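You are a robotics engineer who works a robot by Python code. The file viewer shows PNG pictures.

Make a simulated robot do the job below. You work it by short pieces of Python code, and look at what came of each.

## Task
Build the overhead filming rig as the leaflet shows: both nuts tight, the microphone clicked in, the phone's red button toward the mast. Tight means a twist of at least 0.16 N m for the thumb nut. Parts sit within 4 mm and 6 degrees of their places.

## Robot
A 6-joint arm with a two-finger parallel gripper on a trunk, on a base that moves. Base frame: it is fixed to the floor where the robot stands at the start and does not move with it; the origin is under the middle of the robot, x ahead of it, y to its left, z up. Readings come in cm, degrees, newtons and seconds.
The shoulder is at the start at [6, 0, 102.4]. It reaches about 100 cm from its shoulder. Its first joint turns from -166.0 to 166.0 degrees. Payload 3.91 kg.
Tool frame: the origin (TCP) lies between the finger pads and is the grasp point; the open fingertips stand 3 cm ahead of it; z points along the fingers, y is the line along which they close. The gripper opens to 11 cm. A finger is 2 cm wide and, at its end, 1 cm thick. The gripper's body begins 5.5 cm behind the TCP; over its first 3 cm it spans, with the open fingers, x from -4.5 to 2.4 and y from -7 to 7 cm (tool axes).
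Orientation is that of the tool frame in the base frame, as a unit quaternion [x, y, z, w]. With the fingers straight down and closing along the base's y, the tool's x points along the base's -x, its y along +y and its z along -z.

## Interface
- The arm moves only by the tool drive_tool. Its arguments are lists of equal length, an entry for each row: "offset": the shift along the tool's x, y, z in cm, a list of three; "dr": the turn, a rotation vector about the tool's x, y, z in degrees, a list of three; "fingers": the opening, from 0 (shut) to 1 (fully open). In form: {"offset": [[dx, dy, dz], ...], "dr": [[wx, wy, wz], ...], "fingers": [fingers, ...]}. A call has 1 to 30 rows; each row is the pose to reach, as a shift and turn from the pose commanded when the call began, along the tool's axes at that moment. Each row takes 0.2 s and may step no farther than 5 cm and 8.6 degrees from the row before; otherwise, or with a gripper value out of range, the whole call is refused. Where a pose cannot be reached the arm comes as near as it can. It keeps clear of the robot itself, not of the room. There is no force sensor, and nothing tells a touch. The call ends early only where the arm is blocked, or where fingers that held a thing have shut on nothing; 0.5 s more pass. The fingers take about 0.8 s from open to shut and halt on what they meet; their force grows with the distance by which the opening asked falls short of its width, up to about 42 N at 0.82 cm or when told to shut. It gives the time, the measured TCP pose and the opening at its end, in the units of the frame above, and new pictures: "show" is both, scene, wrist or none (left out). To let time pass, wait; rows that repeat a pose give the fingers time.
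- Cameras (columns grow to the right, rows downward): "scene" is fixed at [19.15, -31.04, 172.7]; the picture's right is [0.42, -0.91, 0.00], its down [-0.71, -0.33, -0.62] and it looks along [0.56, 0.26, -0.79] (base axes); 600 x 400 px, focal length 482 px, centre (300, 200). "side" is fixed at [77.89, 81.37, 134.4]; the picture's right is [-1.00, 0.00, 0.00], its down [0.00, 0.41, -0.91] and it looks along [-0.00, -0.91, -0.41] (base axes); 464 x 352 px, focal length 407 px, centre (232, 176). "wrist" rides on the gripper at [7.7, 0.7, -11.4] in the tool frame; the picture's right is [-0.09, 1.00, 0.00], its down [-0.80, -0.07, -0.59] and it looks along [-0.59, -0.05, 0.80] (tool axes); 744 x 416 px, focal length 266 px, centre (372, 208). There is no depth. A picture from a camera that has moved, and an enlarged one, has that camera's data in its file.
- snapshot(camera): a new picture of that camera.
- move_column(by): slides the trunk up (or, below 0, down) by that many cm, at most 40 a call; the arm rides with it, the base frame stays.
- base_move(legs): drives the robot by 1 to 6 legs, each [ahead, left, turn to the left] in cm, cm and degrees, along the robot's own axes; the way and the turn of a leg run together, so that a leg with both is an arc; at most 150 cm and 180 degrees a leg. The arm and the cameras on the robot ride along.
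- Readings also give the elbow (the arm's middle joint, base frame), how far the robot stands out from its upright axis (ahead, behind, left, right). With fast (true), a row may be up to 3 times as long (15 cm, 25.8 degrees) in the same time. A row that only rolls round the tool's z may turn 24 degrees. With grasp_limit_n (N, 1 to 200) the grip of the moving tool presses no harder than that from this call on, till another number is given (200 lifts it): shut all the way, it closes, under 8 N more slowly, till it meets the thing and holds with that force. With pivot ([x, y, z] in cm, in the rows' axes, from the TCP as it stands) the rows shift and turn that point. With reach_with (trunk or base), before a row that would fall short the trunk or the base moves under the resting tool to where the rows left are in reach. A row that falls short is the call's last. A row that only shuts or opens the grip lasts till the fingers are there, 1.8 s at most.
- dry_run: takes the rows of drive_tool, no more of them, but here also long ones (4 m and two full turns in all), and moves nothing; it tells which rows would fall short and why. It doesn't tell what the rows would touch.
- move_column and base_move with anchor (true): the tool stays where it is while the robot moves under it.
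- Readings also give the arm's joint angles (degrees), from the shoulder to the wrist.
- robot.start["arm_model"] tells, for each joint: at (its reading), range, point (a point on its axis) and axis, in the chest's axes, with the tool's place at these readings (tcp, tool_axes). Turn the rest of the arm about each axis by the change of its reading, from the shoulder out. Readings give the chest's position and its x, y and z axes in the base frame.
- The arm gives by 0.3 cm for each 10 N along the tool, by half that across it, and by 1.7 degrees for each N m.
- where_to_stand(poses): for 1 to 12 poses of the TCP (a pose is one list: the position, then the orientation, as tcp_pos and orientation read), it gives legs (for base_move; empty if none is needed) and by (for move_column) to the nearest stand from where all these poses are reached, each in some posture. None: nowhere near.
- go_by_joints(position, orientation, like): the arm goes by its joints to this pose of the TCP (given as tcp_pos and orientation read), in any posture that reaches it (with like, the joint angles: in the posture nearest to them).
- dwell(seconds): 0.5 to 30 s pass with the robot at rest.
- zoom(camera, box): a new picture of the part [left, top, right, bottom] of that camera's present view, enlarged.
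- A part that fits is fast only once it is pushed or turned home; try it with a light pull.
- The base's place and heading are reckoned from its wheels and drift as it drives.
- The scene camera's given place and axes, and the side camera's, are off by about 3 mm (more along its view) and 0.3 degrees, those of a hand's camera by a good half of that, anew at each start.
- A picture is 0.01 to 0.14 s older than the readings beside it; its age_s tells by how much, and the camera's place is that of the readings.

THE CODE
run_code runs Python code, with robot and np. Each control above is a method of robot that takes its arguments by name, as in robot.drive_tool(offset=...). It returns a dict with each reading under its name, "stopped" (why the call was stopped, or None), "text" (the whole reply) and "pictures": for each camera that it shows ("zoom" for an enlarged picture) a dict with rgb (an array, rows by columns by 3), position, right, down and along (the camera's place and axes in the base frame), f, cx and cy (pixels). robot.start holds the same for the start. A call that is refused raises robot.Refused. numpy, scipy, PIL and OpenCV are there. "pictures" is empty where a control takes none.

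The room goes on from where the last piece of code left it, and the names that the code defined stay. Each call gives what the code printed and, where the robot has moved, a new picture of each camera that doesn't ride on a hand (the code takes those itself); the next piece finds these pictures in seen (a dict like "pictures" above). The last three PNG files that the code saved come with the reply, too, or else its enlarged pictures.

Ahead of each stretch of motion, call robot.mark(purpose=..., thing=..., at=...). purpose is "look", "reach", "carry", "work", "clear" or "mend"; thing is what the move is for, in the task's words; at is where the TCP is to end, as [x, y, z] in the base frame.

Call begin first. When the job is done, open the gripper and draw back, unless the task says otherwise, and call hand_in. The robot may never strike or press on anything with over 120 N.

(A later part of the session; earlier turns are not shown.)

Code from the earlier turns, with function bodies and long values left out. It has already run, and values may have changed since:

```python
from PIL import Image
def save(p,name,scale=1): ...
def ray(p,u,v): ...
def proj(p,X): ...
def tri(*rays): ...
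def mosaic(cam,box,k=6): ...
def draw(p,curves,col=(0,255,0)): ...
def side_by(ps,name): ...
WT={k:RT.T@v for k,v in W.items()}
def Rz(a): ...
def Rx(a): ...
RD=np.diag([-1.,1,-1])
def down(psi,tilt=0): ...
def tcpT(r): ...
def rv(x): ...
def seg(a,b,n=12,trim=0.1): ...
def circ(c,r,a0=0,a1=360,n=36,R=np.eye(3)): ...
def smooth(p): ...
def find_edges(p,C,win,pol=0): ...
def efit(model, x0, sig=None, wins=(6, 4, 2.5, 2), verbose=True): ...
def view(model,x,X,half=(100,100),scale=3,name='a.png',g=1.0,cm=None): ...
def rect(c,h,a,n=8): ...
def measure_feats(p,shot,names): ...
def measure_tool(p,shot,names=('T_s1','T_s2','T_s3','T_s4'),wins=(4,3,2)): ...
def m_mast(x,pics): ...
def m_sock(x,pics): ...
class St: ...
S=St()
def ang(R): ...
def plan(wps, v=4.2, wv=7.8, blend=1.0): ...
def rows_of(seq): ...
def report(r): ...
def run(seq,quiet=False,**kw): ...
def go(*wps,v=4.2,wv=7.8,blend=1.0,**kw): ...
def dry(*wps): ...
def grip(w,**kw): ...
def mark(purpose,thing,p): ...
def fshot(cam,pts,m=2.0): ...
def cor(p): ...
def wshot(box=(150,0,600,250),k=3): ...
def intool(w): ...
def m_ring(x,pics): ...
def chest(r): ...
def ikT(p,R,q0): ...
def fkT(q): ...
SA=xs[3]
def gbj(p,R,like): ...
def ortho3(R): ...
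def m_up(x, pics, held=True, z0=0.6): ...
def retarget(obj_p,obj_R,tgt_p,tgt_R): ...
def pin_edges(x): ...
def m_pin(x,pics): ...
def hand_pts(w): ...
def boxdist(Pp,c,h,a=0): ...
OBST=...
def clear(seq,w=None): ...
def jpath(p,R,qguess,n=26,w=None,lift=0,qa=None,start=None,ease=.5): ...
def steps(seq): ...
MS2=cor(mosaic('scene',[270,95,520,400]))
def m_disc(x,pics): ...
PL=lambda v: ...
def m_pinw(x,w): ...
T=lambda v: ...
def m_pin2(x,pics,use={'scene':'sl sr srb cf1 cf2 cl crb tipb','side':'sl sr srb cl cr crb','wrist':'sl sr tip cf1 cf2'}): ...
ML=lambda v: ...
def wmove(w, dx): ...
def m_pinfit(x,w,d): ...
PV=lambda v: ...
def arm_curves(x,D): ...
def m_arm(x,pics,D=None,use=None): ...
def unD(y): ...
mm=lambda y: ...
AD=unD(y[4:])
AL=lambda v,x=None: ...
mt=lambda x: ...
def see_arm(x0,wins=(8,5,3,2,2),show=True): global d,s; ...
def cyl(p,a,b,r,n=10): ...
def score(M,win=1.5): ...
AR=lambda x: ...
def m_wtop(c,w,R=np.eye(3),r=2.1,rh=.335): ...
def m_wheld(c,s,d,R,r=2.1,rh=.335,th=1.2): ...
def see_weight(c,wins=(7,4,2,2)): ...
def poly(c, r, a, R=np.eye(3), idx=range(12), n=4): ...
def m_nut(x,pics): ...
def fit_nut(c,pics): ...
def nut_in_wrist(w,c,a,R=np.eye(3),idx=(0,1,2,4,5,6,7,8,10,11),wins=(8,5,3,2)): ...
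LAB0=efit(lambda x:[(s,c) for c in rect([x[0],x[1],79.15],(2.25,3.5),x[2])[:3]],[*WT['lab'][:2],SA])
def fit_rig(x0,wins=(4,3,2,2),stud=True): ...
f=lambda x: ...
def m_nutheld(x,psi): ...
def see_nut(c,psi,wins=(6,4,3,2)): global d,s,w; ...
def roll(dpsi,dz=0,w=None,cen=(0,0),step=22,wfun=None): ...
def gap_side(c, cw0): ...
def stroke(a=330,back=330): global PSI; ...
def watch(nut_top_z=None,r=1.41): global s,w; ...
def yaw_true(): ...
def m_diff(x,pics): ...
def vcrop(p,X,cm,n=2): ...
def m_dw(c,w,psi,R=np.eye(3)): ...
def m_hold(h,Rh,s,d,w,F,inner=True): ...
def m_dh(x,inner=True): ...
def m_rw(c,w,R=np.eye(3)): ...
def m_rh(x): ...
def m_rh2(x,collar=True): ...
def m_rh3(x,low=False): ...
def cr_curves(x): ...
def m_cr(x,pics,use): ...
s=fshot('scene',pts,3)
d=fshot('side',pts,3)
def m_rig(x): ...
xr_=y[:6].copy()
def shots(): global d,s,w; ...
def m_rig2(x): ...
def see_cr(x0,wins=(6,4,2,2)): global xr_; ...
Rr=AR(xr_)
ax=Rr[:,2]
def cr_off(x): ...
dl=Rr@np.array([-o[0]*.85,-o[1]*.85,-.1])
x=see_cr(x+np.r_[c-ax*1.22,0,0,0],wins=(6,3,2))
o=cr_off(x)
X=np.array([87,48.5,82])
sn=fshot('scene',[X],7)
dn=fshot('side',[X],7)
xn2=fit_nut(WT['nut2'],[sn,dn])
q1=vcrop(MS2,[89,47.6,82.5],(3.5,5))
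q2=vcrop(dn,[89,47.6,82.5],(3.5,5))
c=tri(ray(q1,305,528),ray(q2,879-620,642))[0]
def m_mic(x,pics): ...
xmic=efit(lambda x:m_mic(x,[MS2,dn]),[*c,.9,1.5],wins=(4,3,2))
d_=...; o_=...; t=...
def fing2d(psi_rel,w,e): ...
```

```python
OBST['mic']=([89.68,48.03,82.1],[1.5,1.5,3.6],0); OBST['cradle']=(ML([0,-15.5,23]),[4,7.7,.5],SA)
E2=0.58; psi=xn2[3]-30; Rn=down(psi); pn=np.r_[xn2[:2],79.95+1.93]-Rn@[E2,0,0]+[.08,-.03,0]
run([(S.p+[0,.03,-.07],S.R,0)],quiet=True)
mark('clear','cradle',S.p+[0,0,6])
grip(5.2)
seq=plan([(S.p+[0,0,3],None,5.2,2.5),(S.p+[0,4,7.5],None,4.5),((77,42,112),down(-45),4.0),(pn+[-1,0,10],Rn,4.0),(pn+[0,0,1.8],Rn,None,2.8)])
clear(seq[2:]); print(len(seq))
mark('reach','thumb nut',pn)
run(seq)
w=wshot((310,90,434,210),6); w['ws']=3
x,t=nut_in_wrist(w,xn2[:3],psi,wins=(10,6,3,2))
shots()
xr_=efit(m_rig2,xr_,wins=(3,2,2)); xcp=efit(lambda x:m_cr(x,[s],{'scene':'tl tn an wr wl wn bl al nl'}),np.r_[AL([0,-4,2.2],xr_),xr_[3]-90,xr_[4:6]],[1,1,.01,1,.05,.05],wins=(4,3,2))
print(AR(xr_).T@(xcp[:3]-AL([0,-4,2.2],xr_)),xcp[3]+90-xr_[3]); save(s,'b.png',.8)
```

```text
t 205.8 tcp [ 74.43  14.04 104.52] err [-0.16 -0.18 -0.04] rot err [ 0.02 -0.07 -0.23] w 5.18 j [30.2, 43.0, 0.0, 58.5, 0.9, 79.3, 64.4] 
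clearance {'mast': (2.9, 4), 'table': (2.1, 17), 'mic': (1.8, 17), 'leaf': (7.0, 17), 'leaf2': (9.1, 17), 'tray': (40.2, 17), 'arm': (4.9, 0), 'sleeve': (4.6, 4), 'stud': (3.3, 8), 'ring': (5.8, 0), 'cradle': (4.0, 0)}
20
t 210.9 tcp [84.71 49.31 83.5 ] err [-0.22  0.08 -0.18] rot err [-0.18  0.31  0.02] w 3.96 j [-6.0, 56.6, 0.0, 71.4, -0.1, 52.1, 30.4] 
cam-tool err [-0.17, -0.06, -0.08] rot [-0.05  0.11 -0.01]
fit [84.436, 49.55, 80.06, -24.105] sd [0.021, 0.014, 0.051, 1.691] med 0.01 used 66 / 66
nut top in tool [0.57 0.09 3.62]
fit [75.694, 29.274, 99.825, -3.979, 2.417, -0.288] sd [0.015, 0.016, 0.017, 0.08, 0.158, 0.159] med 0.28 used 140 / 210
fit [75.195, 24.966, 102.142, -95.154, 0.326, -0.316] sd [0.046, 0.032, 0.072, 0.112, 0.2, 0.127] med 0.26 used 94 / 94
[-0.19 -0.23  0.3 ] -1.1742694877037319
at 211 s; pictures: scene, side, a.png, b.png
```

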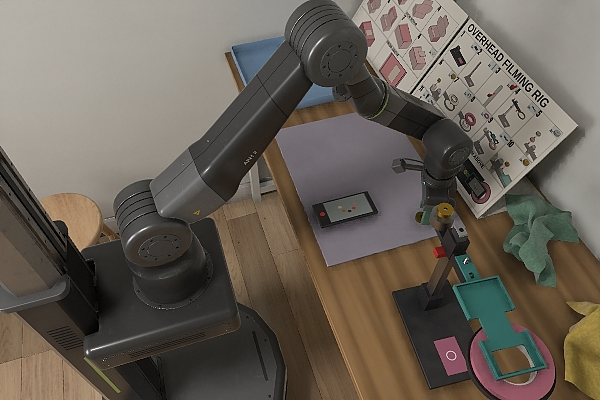

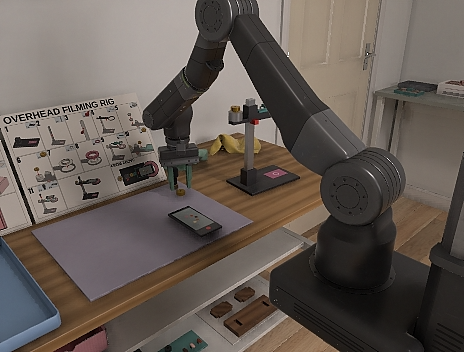

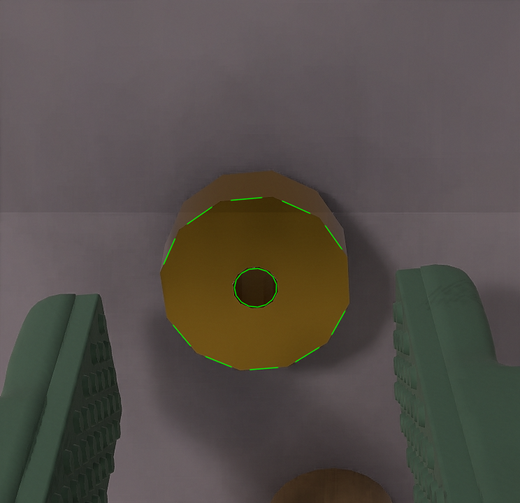

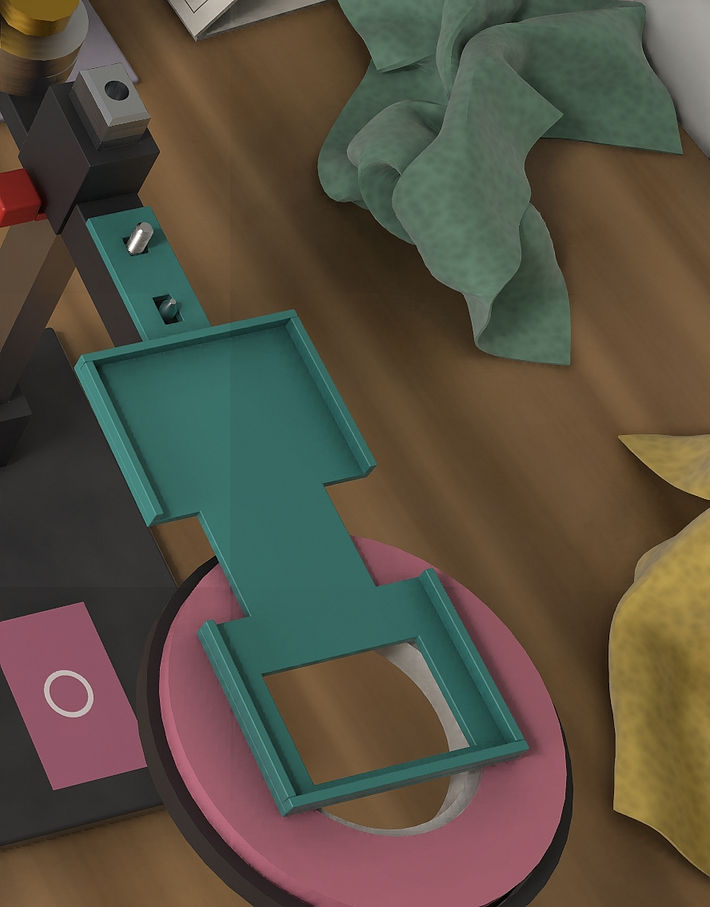

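```python
xr_=np.array([75.71,29.18,99.69,-4.57,1.15,-0.15]); Rr=AR(xr_); ax=Rr[:,2]
run([(T([0,.09,z]),S.R,4.0) for z in (.7,1.4,1.72)])
grip(0,grasp_limit_n=24)
w=wshot((310,105,434,215),6); w['ws']=3
x,n_t=nut_in_wrist(w,x[:3],psi)
assert 2.55<S.r['width']<2.8 and .4<n_t[0]<.72
PSI0=xr_[3]-90; PSI=PSI0+15
Rq=Rr@down(-90+15); tip2=AL([0,-4,3.85],xr_); pq=tip2+[0.05,0.05,.55]-Rq@(n_t+[0,0,1.4])
seq=plan([(S.p+[0,0,5],None,None,2.8),((80,44,108),down(-40),None),((77,33,112.5),down(-60),None),(pq+[0,-.4,4.5],Rq,None,3),(pq+[0,0,1.5],Rq,None,2.5),(pq,Rq,None,1.2)])
clear(seq,2.8)
DP=circ([0,0,1.4],1.4)+n_t
cl={k:min(boxdist(p+DP@R.T,np.array(OBST[k][0]),np.array(OBST[k][1]),OBST[k][2]) for p,R,_ in seq) for k in ('mast','stud','sleeve','mic')}; print(cl)
assert cl['mast']>1 and cl['stud']>1.5
mark('carry','thumb nut',pq-[0,0,1.4])
run(seq)
ptl2=[ML([3,3,20]),ML([-3,-9,20]),ML([-3,3,30]),ML([3,-9,30])]
w=wshot((300,30,450,230),4); w['ws']=2; shots()
xr_=efit(m_rig2,xr_,wins=(3,2,2))
c=S.p+S.R@n_t
M=[(p,C) for p in (s,d,w) for C in poly(c,1.41,PSI,rv([*xr_[4:],0]))+[circ(c,.31)]]+[m for p in (s,d) for m in cyl(p,AL([0,-4,2.6],xr_),tip2,.3)]
view(M,None,c+[0,0,-1.2],cm=(3,3.3),name='a.png',g=.7)
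```

```text
t 212.0 tcp [84.79 49.41 81.95] err [-0.17  0.1  -0.01] rot err [-0.05  0.22  0.02] w 3.96 j [-6.1, 58.2, 0.0, 71.5, -0.1, 50.4, 30.6] 
t 213.3 tcp [84.8  49.4  81.97] err [-0.16  0.08  0.01] rot err [-0.16  0.2   0.09] w 2.64 j [-6.1, 58.1, 0.0, 71.6, -0.2, 50.3, 30.7] 
cam-tool err [-0.14, 0.04, 0.06] rot [-0.16  0.06 -0.1 ]
fit [84.425, 49.561, 80.016, -24.347] sd [0.021, 0.013, 0.043, 1.677] med 0.08 used 66 / 66
nut top in tool [0.59 0.01 1.94]
clearance {'mast': (2.2, 16), 'table': (1.2, 0), 'mic': (1.8, 0), 'leaf': (6.6, 0), 'leaf2': (9.1, 0), 'tray': (39.9, 0), 'arm': (2.4, 17), 'sleeve': (1.6, 17), 'stud': (2.4, 8), 'ring': (8.9, 17), 'cradle': (2.2, 17)}
{'mast': np.float64(1.546898031132326), 'stud': np.float64(2.437811386152429), 'sleeve': np.float64(1.0191606118332106), 'mic': np.float64(2.3559823863568026)}
t 218.0 tcp [ 75.34  24.59 107.39] err [-0.19  0.07  0.05] rot err [ 0.31 -0.15  0.05] w 2.64 j [20.5, 35.4, 0.0, 66.5, 1.4, 78.3, 58.7] 
cam-tool err [-0.19, 0.1, 0.07] rot [ 0.17 -0.13 -0.04]
fit [75.706, 29.188, 99.772, -4.362, 1.662, 0.367] sd [0.018, 0.014, 0.027, 0.068, 0.131, 0.202] med 0.29 used 166 / 210
at 218 s; pictures: scene, side, a.png
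```

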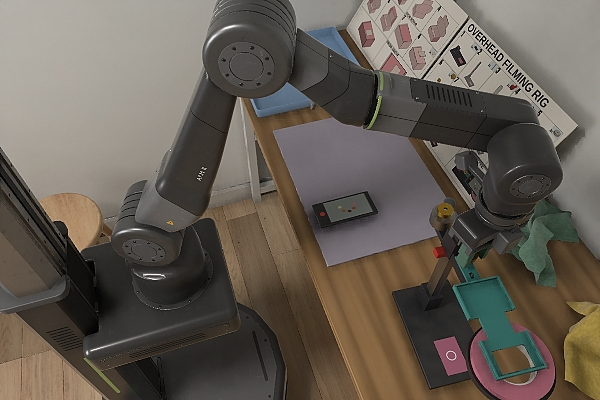

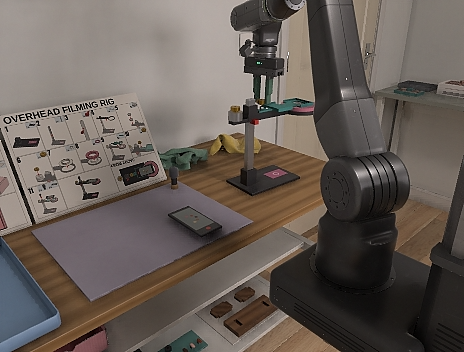

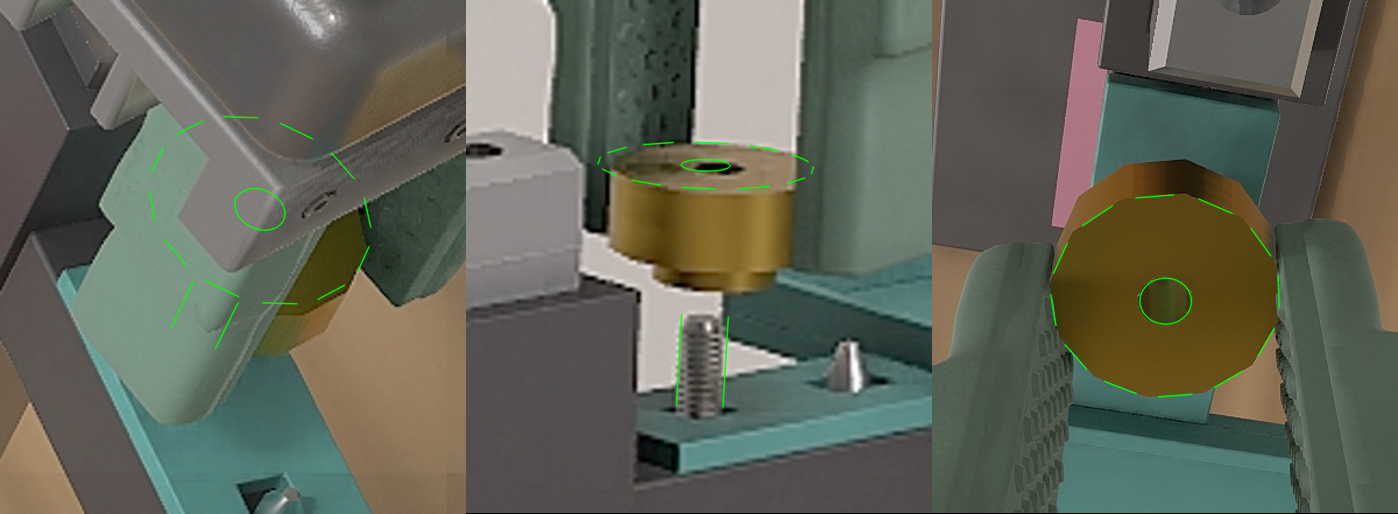

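```python
xr_=np.array([75.71,29.18,99.69,-4.57,1.15,-0.1]); Rr=AR(xr_); ax=Rr[:,2]; R0=rv([*xr_[4:],0])
def m_nut2(x,psi):
    c=x[:3]; F=wmove(w,np.r_[x[3:6],0,0,0]); E=arm_curves(xr_,AD); mt=AL([0,0,6.49],xr_)
    M=[(d,circ(c,.31,n=14,R=R0)),(d,circ(c,1.39,70,160,12,R0)),(d,circ(c-1.1*ax,1.39,60,95,6,R0)),(d,circ(c-1.4*ax,.8,70,120,6,R0)),cyl(d,c-1.0*ax,c-.2*ax,1.385,6)[0]]+cyl(d,c-1.37*ax,c-1.27*ax,.8,4)
    M+=[(s,C) for C in poly(c,1.41,psi,R0,(0,1,2))]
    M+=[(w,F(C)) for C in poly(c,1.41,psi,R0,(0,1,2,4,5,6,7,8,10,11))+[circ(c,.31,n=16,R=R0),E['so1'],E['so2'],E['so3'],circ(mt,.405,0,180,12,R0)]+rect(mt,(.654,1.006),xr_[3])]
    return M
def see_nut2(c,psi,wins=(6,4,3,2),new=True):
    global w,s,d
    if new: w=wshot((300,0,450,220),4); w['ws']=2; s=fshot('scene',ptl2,1); d=fshot('side',ptl2,1)
    x=efit(lambda x:m_nut2(x,psi),np.r_[c,c-(S.p+S.R@n_t)],[1,1,1,1,1,.1],wins=wins)
    off=Rr.T@(x[:3]-1.4*ax-tip2); print('nut bottom - tip',off.round(3).tolist())
    view(m_nut2(x,psi)+cyl(d,AL([0,-4,2.6],xr_),tip2,.3),None,c+[0,.8,-.8],cm=(3.2,3.4),name='a.png',g=.7); return x,off
tip2=AL([0,-4,3.85],xr_)
x,off=see_nut2(c+[-.1,-.1,0],PSI,new=False)
assert abs(off[:2]).max()<.35
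dl=Rr@(np.array([0,0,.18])-off)*[.9,.9,1]
run([(S.p+dl*[1,1,.5],S.R,0),(S.p+dl,S.R,0)])
x,off=see_nut2(x[:3]+dl,PSI)
```

```text
fit [75.259, 25.006, 105.379, -0.176, -0.158, -0.059] sd [0.011, 0.012, 0.012, 0.008, 0.017, 0.047] med 0.37 used 182 / 188
nut bottom - tip [-0.116, -0.081, 0.523]
t 218.9 tcp [ 75.5   24.52 106.9 ] err [-0.13 -0.07 -0.1 ] rot err [ 0.31 -0.15  0.05] w 2.64 j [20.5, 35.8, 0.0, 66.5, 1.4, 77.9, 58.7] 
cam-tool err [-0.15, -0.03, 0.03] rot [ 0.18 -0.04 -0.05]
fit [75.412, 25.048, 105.01, -0.137, -0.117, 0.028] sd [0.009, 0.01, 0.01, 0.006, 0.017, 0.042] med 0.2 used 174 / 188
nut bottom - tip [0.033, -0.034, 0.152]
at 219 s; pictures: scene, side, a.png
```

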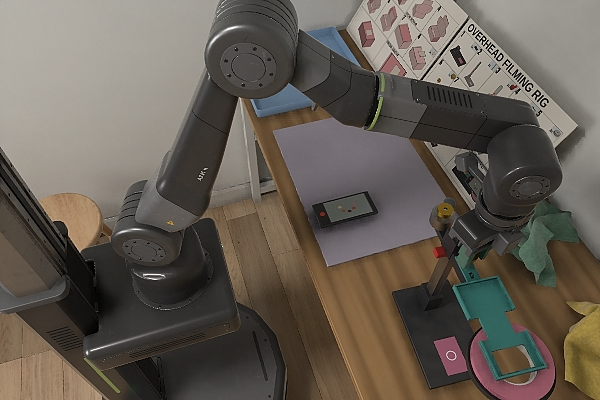

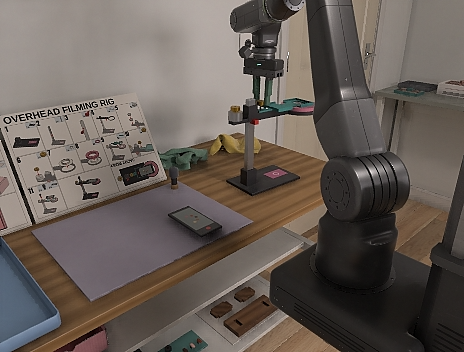

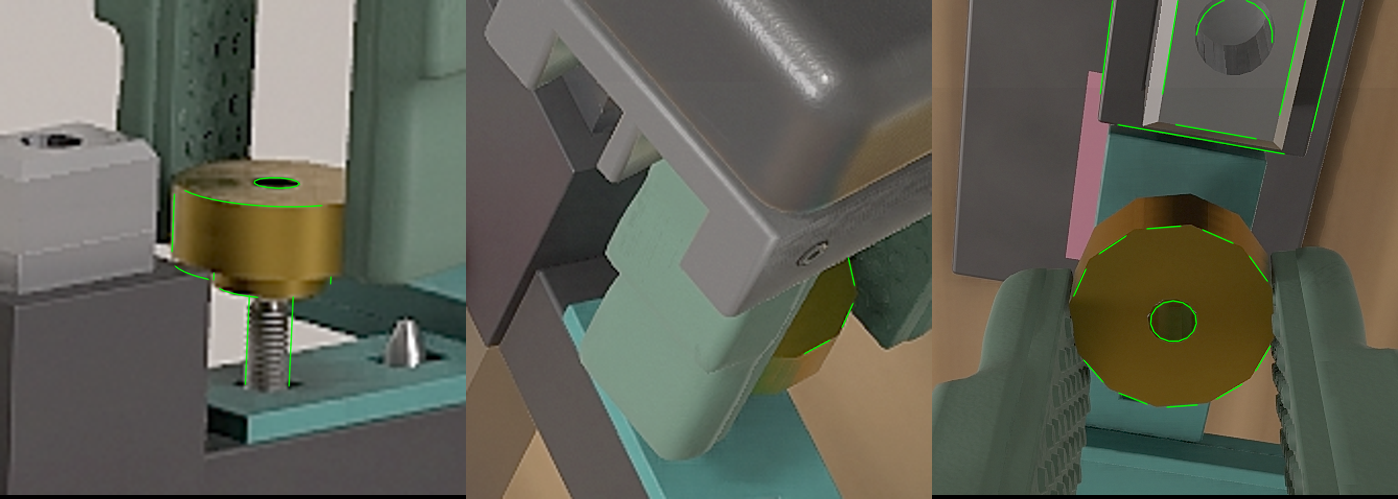

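```python
c=Rr@np.array([-.01,.04,0])
run([(S.p+c-ax*z,S.R,0) for z in (.1,.3,.55)])
x,off=see_nut2(x[:3]+c-.55*ax,PSI)
assert off[2]<-.3
z0=off[2]; dz=off[2]+.85+.17
run([(S.p-ax*dz*t,S.R,0) for t in (.45,.8,1)])
x,off=see_nut2(x[:3]-(dz-.15)*ax,PSI); print('asked',dz,'moved',z0-off[2])
```

```text
t 219.8 tcp [ 75.57  24.57 106.4 ] err [-0.06 -0.07 -0.05] rot err [ 0.31 -0.15  0.05] w 2.64 j [20.5, 36.1, 0.0, 67.0, 1.4, 77.1, 58.7] 
cam-tool err [-0.11, -0.11, 0.0] rot [ 0.15 -0.11 -0.08]
fit [75.403, 25.028, 104.435, -0.138, -0.186, 0.008] sd [0.009, 0.009, 0.01, 0.006, 0.018, 0.042] med 0.24 used 166 / 188
nut bottom - tip [0.025, -0.067, -0.422]
t 220.4 tcp [ 75.52  24.59 105.99] err [-0.12 -0.06  0.14] rot err [ 0.23 -0.01  0.05] w 2.64 j [20.5, 36.2, 0.0, 67.5, 1.3, 76.6, 58.7] 
cam-tool err [-0.3, -0.03, 0.15] rot [ 0.21 -0.1  -0.12]
fit [75.38, 25.101, 104.043, -0.154, -0.164, 0.153] sd [0.008, 0.01, 0.011, 0.006, 0.018, 0.043] med 0.2 used 166 / 188
nut bottom - tip [-0.004, -0.004, -0.815]
asked 0.5983257837249425 moved 0.39339502489243594
at 220 s; pictures: scene, side, a.png
```

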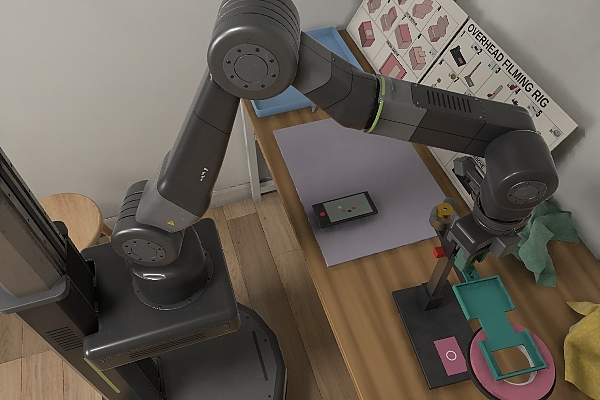

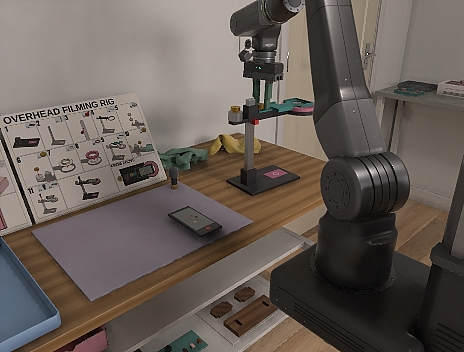

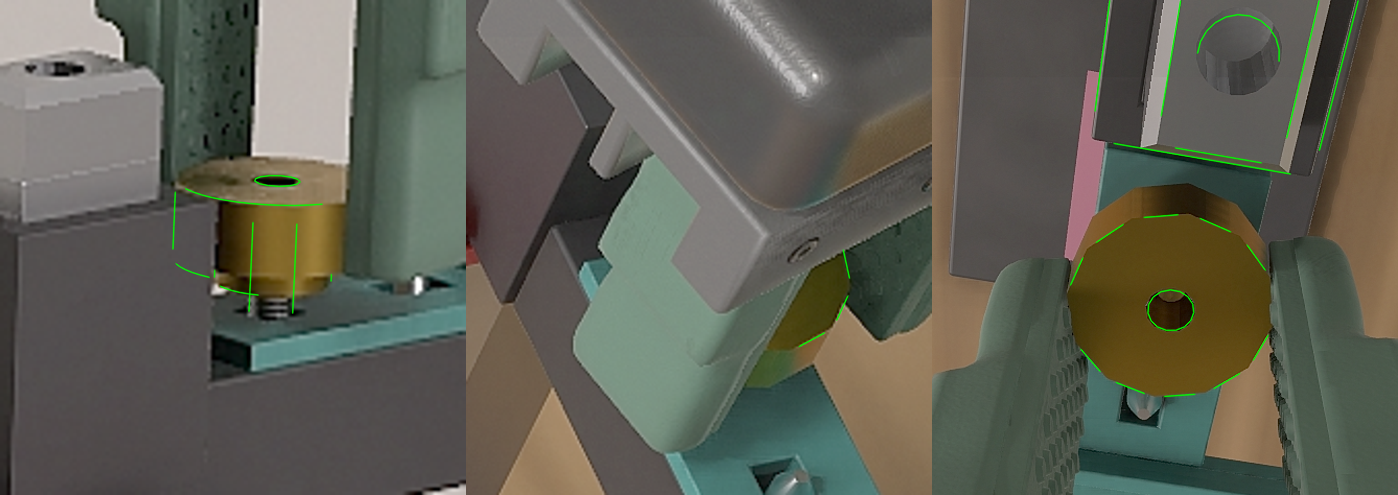

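```python
CEN=(0.59,0); c_n=np.array([*CEN,0]); C0=S.p+S.R@c_n+.17*ax; TURN=0.; PHI=15.
def npose(phi,dz,w):
    R=Rr@down(-90+phi); return (C0+ax*(dz-TURN/3600)-R@c_n,R,w)
def fwd(phi0,phi1,dz0,dz1,n=4):
    global TURN
    out=[]
    for t in np.linspace(0,1,n+1)[1:]:
        TURN+=(phi0-phi1)/n; out.append(npose(phi0+(phi1-phi0)*t,dz0+(dz1-dz0)*t,0))
    return out
def stroke2(phi_from=-45,phi1=-45,press=.03):
    sq=[npose(phi_from,0,3.25)]+[npose(phi_from+(45-phi_from)*t,press,3.25) for t in (.25,.5,.75,1)]+[npose(45,press,0)]
    return sq+fwd(45,phi1,0,-press)
cn2=x[:3].copy()
def nut2_z():
    global d,w
    d=fshot('side',ptl2,1); e=np.cross(ax,d['position']-cn2); e/=np.linalg.norm(e); c=cn2-ax*TURN/3600
    fn=lambda x:[(d,circ(c+e*x[0]+ax*x[1],.31,n=20,R=R0)),(d,circ(c+e*x[0]+ax*x[1],1.39,150,215,14,R0))]
    a=efit(fn,[0,0],wins=(4,2,2),verbose=False); print('turned',TURN,'sunk',round(TURN/3600-a[1],3),'expected',round(TURN/3600,3))
    w=mosaic('wrist',(290,40,476,220),4); w['tool']=(np.zeros(3),RD); w=cor(w); w['ws']=2
    f=lambda x:[(w,C) for C in poly(x[:3],1.41,x[3],np.eye(3),range(12),5)]+[(w,circ(x[:3],.31,n=16))]; res=[]
    for a0 in (0,10,-10):
        x=efit(f,[-.59,0,-n_t[2],a0],[.3,.3,.15,15],wins=(8,5,3,2),verbose=False)
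        e=np.concatenate([((proj(p,C)-T[0])*T[1]).sum(1) for p,C in f(x) for T in [find_edges(p,C,5)]]); res.append((np.mean(np.minimum(abs(e),2)),x))
    x=min(res,key=lambda a:a[0])[1]; a_=(x[3]+15)%30-15
    print('  nut in tool',RD@x[:3],'lag',round(a_,1),'j1+j7+psi',round(S.r['joint angles'][0]+S.r['joint angles'][6]+PSI0+PHI,2))
    side_by([draw(w,[C for _,C in f(x)]),vcrop(d,c,(3.5,3))],'a.png'); return a_
mark('work','thumb nut',S.p-[0,0,.25])
run(fwd(15,-45,-.17,-.1,3),grasp_limit_n=12); PHI=-45; nut2_z()
Image.open('a.png').save('b.png')
run(stroke2(press=.05)+stroke2(press=.05)); nut2_z()
```

```text
Traceback (most recent call last):
  File "code94", line 29, in <module>
    run(fwd(15,-45,-.17,-.1,3),grasp_limit_n=12); PHI=-45; nut2_z()
    ~~~^^^^^^^^^^^^^^^^^^^^^^^^^^^^^^^^^^^^^^^^^
  File "code17", line 27, in run
    ch=seq[i:i+m]; r=robot.drive_tool(**rows_of(ch),**kw); S.p,S.R,S.w=ch[-1][0].copy(),ch[-1][1].copy(),ch[-1][2]; S.r=r
                     ~~~~~~~~~~~~~~~~^^^^^^^^^^^^^^^^^^^^
Refused: row 1 steps farther than a row can; nothing moved
at 220 s; pictures: scene, side
```

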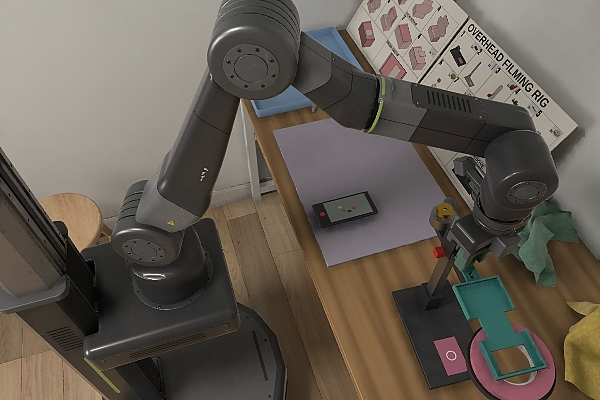

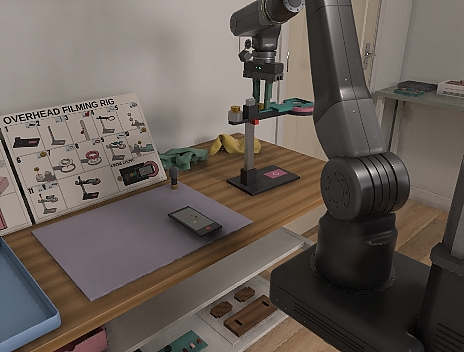

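```python
TURN=0.; RB=S.R@Rz(15)   # orientation at phi=0
def npose(phi,dz,w):
    R=RB@Rz(-phi); return (C0-RB[:,2]*(dz-TURN/3600)-R@c_n,R,w)
def runp(seq,**kw):
    rows=rows_of(seq); rows['offset']=[np.round(S.R.T@((p+R@c_n)-(S.p+S.R@c_n)),6).tolist() for p,R,w in seq]; rows['dr']=np.round(rows['dr'],6).tolist()
    r=robot.drive_tool(**rows,pivot=c_n.tolist(),**kw); S.p,S.R,S.w=seq[-1][0].copy(),seq[-1][1].copy(),seq[-1][2]; report(r)
    if r['stopped']: print(r['text']); S.p,S.R=tcpT(r); raise RuntimeError('stopped')
runp(fwd(15,-45,-.17,-.1,3),grasp_limit_n=12); PHI=-45; nut2_z()
Image.open('a.png').save('b.png')
runp(stroke2(press=.05)+stroke2(press=.05)); nut2_z()
```

```text
Traceback (most recent call last):
  File "code95", line 9, in <module>
    runp(fwd(15,-45,-.17,-.1,3),grasp_limit_n=12); PHI=-45; nut2_z()
    ~~~~^^^^^^^^^^^^^^^^^^^^^^^^^^^^^^^^^^^^^^^^^
  File "code95", line 7, in runp
    r=robot.drive_tool(**rows,pivot=c_n.tolist(),**kw); S.p,S.R,S.w=seq[-1][0].copy(),seq[-1][1].copy(),seq[-1][2]; report(r)
Refused: row 1 steps farther than a row can; nothing moved
at 220 s; pictures: scene, side
```

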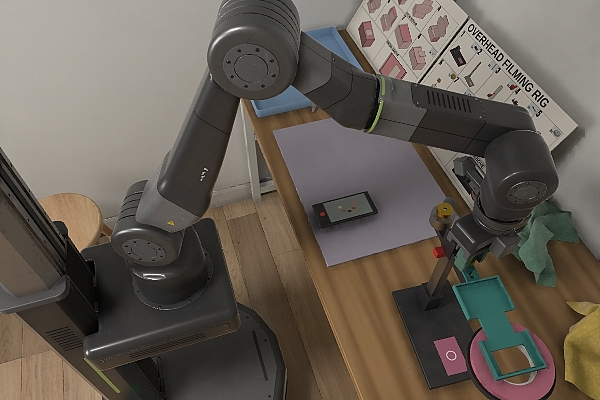

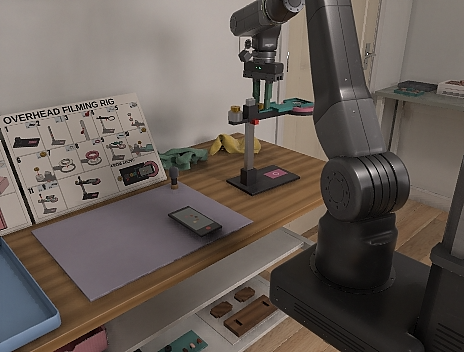

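```python
TURN=0.
def fwd(phi0,phi1,dz0,dz1,n=None):
    global TURN
    n=n or int(np.ceil(abs(phi0-phi1)/8.4)); out=[]
    for t in np.linspace(0,1,n+1)[1:]:
        TURN+=(phi0-phi1)/n; out.append(npose(phi0+(phi1-phi0)*t,dz0+(dz1-dz0)*t,0))
    return out
def stroke2(phi_from=-45,phi1=-45,press=.03,phi0=45):
    n=int(np.ceil(abs(phi0-phi_from)/8.4))
    sq=[(S.p,S.R,3.25)]+[npose(phi_from+(phi0-phi_from)*t,press,3.25) for t in np.linspace(0,1,n+1)[1:]]+[npose(phi0,press,0)]
    return sq+(fwd(phi0,phi1,0,-press) if phi1!=phi0 else [])
run(fwd(15,-45,-.17,-.1),grasp_limit_n=12); PHI=-45; nut2_z()
Image.open('a.png').save('b.png')
run(stroke2(phi1=45,press=.05)); PHI=45; nut2_z()
```

```text
t 222.5 tcp [ 74.82  24.71 105.9 ] err [-0.25 -0.14 -0.01] rot err [ 0.15  0.13 -0.04] w 2.65 j [20.5, 35.6, 0.0, 68.6, 1.3, 76.0, 118.8] 
turned 60.0 sunk -0.006 expected 0.017
  nut in tool [0.56 0.   1.99] lag -0.1 j1+j7+psi -0.27
t 226.4 tcp [ 75.83  24.74 106.12] err [-0.07 -0.05  0.06] rot err [0.23 0.24 0.26] w 2.66 j [20.2, 36.5, 0.0, 66.9, 1.2, 77.1, 28.9] 
turned 60.0 sunk 0.013 expected 0.017
  nut in tool [ 0.54 -0.    2.05] lag -0.2 j1+j7+psi -0.47
at 226 s; pictures: scene, side, b.png, a.png
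```

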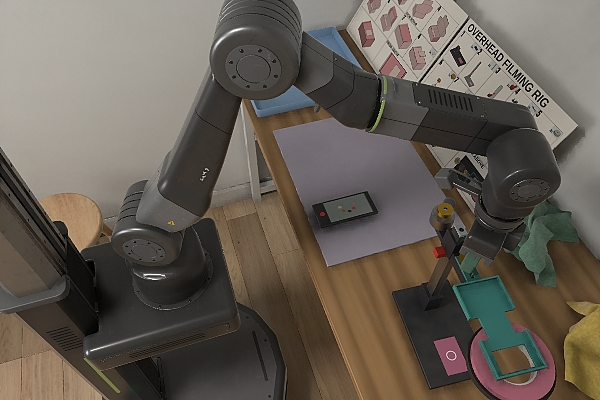

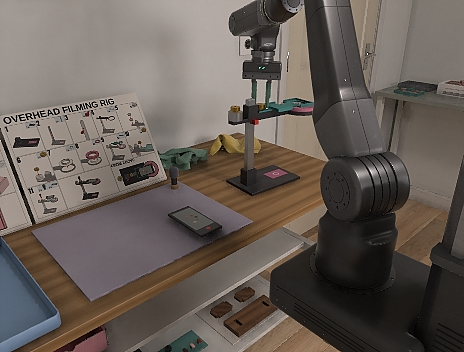

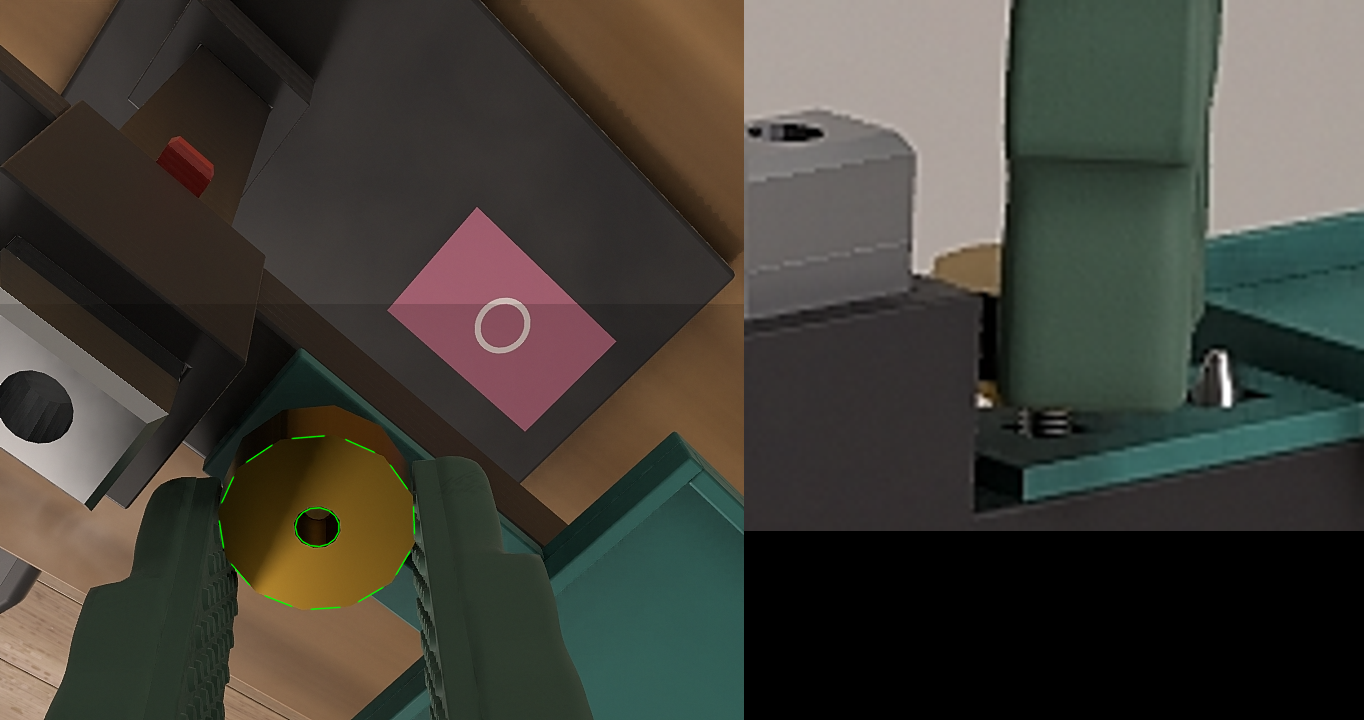

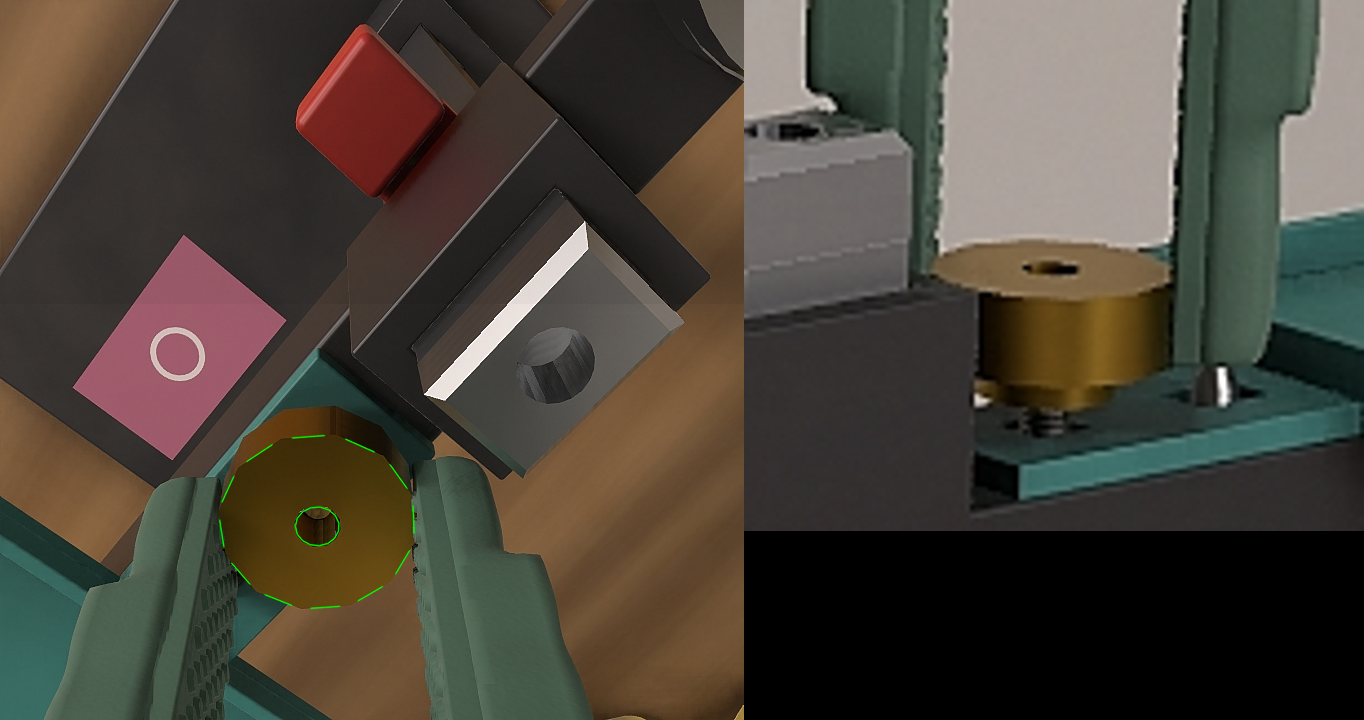

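```python
def npose(phi,dz,w):
    R=RB@Rz(-phi); return (C0-RB[:,2]*dz-R@c_n,R,w)
def cycle(press=.04):
    sq=fwd(45,-45,0,-press); n=11
    sq+=[(sq[-1][0],sq[-1][1],3.25)]+[npose(-45+90*t,press,3.25) for t in np.linspace(0,1,n+1)[1:]]+[npose(45,press,0)]
    run(sq,quiet=True); assert 2.55<S.r['width']<2.85, S.r['width']
for i in range(4): cycle()
report(S.r); nut2_z()
```

```text
t 251.4 tcp [ 75.76  24.86 106.16] err [-0.15  0.08  0.09] rot err [0.23 0.24 0.02] w 2.67 j [20.2, 36.6, 0.0, 66.8, 1.3, 77.1, 29.1] 
turned 420.0000000000002 sunk 0.108 expected 0.117
  nut in tool [0.52 0.   2.15] lag 0.6 j1+j7+psi -0.27
at 251 s; pictures: scene, side, a.png
```

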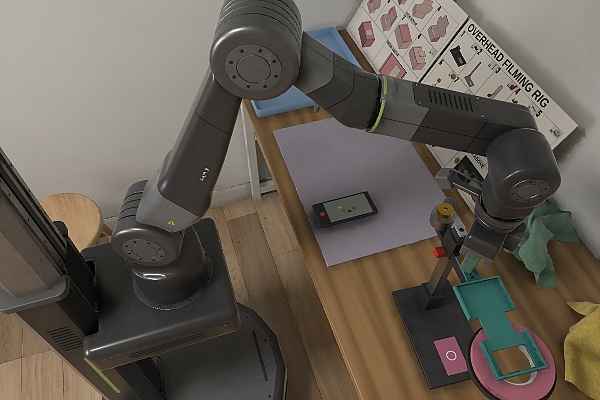

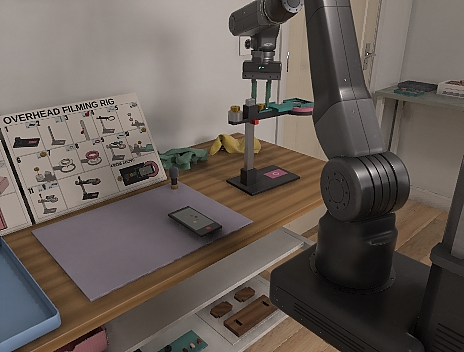

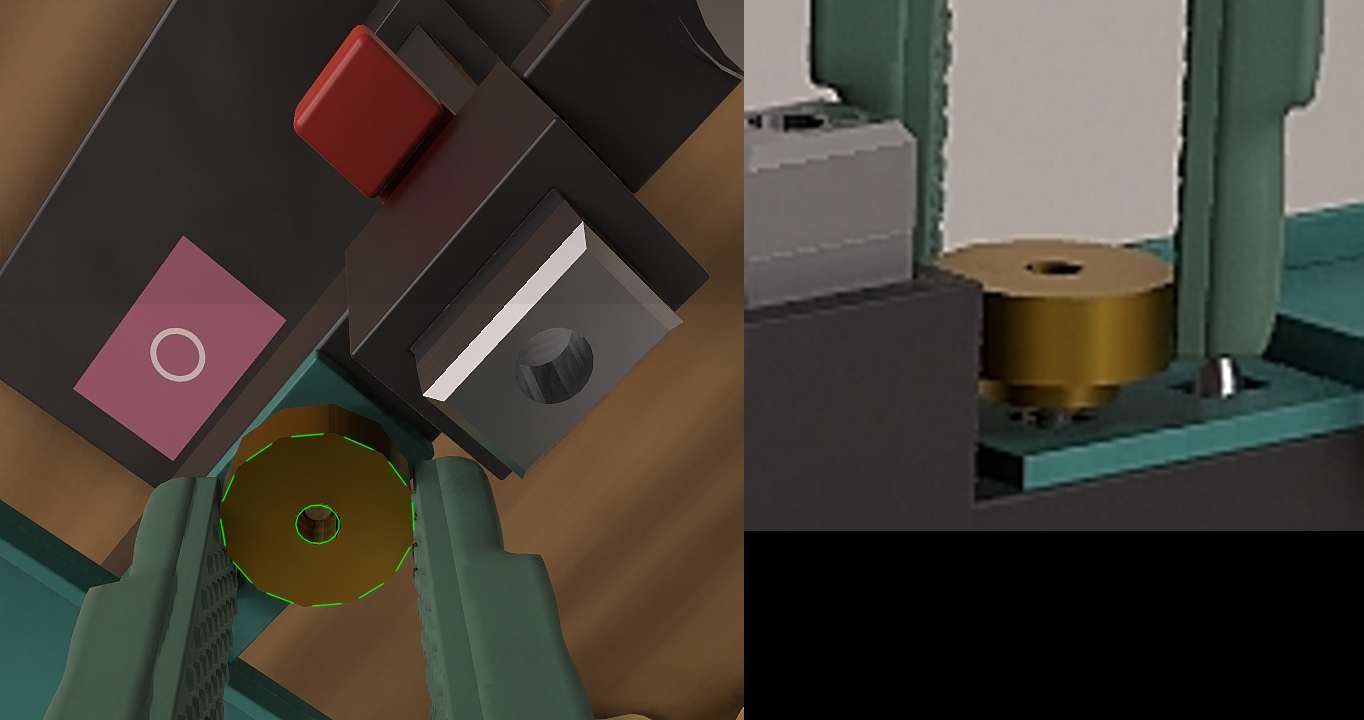

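```python
for i in range(5): cycle(.025)
a=nut2_z(); assert abs(a)<3
for i in range(4): cycle(.025)
a=nut2_z(); assert abs(a)<3
cycle(.025); a=nut2_z(); report(S.r)
```

```text
turned 869.9999999999981 sunk 0.224 expected 0.242
  nut in tool [0.57 0.   2.3 ] lag 1.8 j1+j7+psi -0.27
turned 1229.9999999999986 sunk 0.326 expected 0.342
  nut in tool [0.52 0.   2.33] lag 2.0 j1+j7+psi -0.17
turned 1319.9999999999993 sunk 0.372 expected 0.367
  nut in tool [0.55 0.   2.35] lag 1.0 j1+j7+psi -0.47
t 313.9 tcp [ 75.8   24.74 106.01] err [-0.11 -0.04 -0.04] rot err [-0.12 -0.1   0.17] w 2.65 j [20.1, 36.4, 0.0, 67.3, 1.1, 76.4, 29.0]
at 314 s; pictures: scene, side, a.png
```

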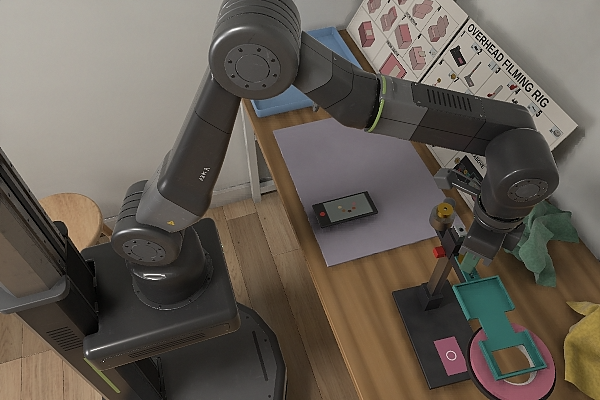

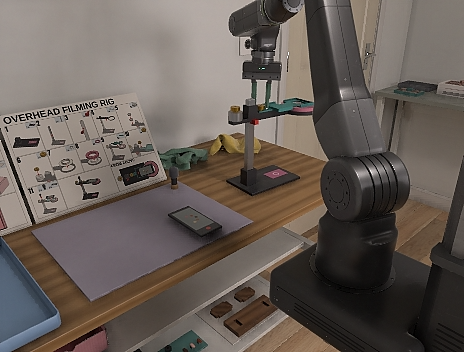

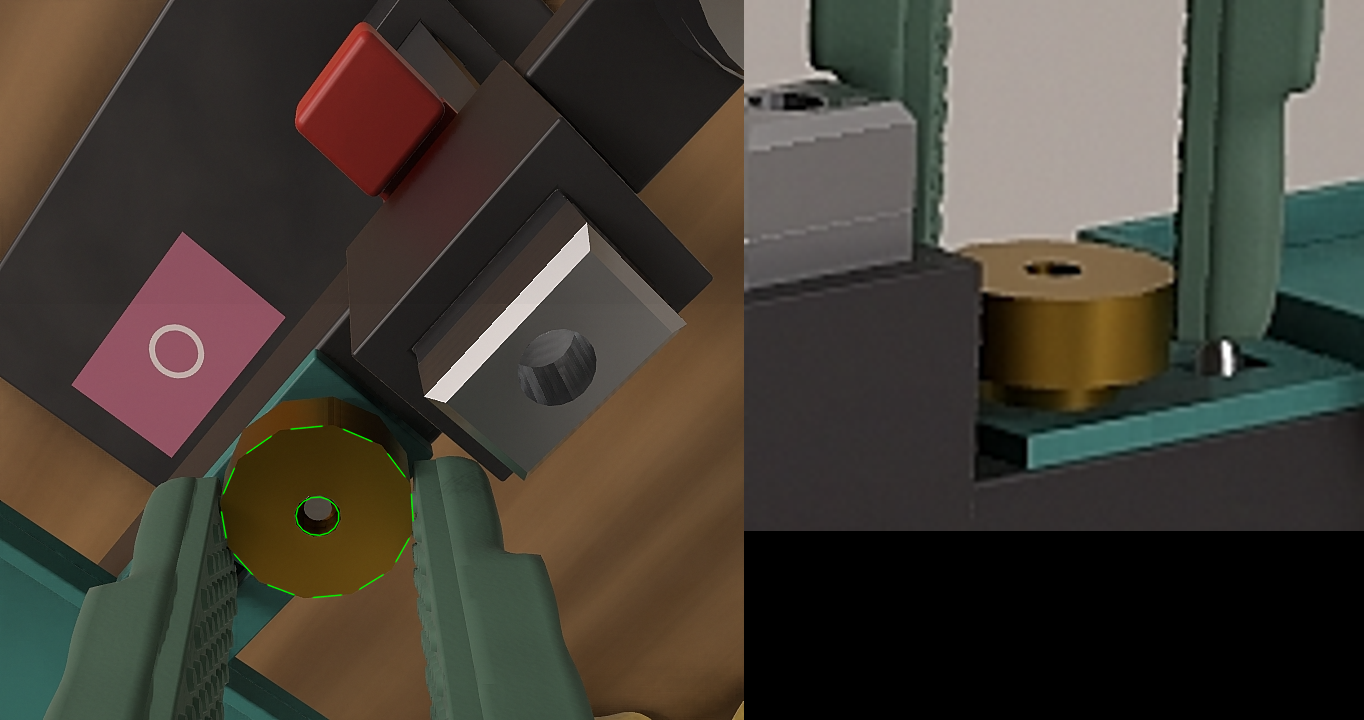

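```python
n_t[2]=2.33
def label():
    s=fshot('scene',[WT['lab_a'],WT['lab_b'],WT['lab_d'],ML([-6,3.5,0])],1.5)
    lab=efit(lambda x:[(s,c) for c in rect([x[0],x[1],79.15],(2.25,3.5),x[2])[1:3]],LAB0,verbose=False); print('  label',lab-LAB0); return lab-LAB0
def step_to(phi,**kw):
    global PHI
    run(fwd(PHI,phi,-.01,-.01),**kw); PHI=phi; a=nut2_z(); j=S.r['joint angles'][0]+S.r['joint angles'][6]+PSI0+PHI; return a,j
for phi in (22,0,-22,-44):
    a,j=step_to(phi)
    if abs(a)>3 or j<-.55: break
label()
```

```text
t 315.1 tcp [ 75.43  24.69 105.88] err [-0.27  0.02 -0.13] rot err [-0.01  0.01  0.17] w 2.65 j [20.3, 36.3, 0.0, 67.4, 1.1, 76.5, 51.9] 
turned 1342.9999999999995 sunk 0.382 expected 0.373
  nut in tool [ 0.54 -0.    2.36] lag 1.3 j1+j7+psi -0.37
t 316.0 tcp [ 75.35  24.64 105.99] err [-0.13 -0.01 -0.02] rot err [ 0.04  0.01 -0.01] w 2.65 j [20.4, 36.1, 0.0, 67.7, 1.2, 76.4, 74.0] 
turned 1364.9999999999993 sunk 0.379 expected 0.379
  nut in tool [0.55 0.   2.34] lag 1.1 j1+j7+psi -0.17
t 316.9 tcp [ 75.01  24.62 106.03] err [-0.25 -0.08  0.02] rot err [ 0.15 -0.19  0.05] w 2.65 j [20.4, 35.7, 0.0, 68.3, 1.2, 76.0, 95.8] 
turned 1386.999999999999 sunk 0.39 expected 0.385
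  nut in tool [0.55 0.   2.34] lag 1.1 j1+j7+psi -0.37
t 317.8 tcp [ 74.93  24.87 105.99] err [-0.15  0.03 -0.02] rot err [-0.1  -0.1   0.11] w 2.65 j [20.3, 35.5, 0.0, 68.7, 1.1, 75.9, 117.9] 
turned 1408.9999999999989 sunk 0.398 expected 0.391
  nut in tool [0.54 0.   2.35] lag 1.2 j1+j7+psi -0.37
  label [-0.   -0.   -0.01]
at 318 s; pictures: scene, side, a.png
```

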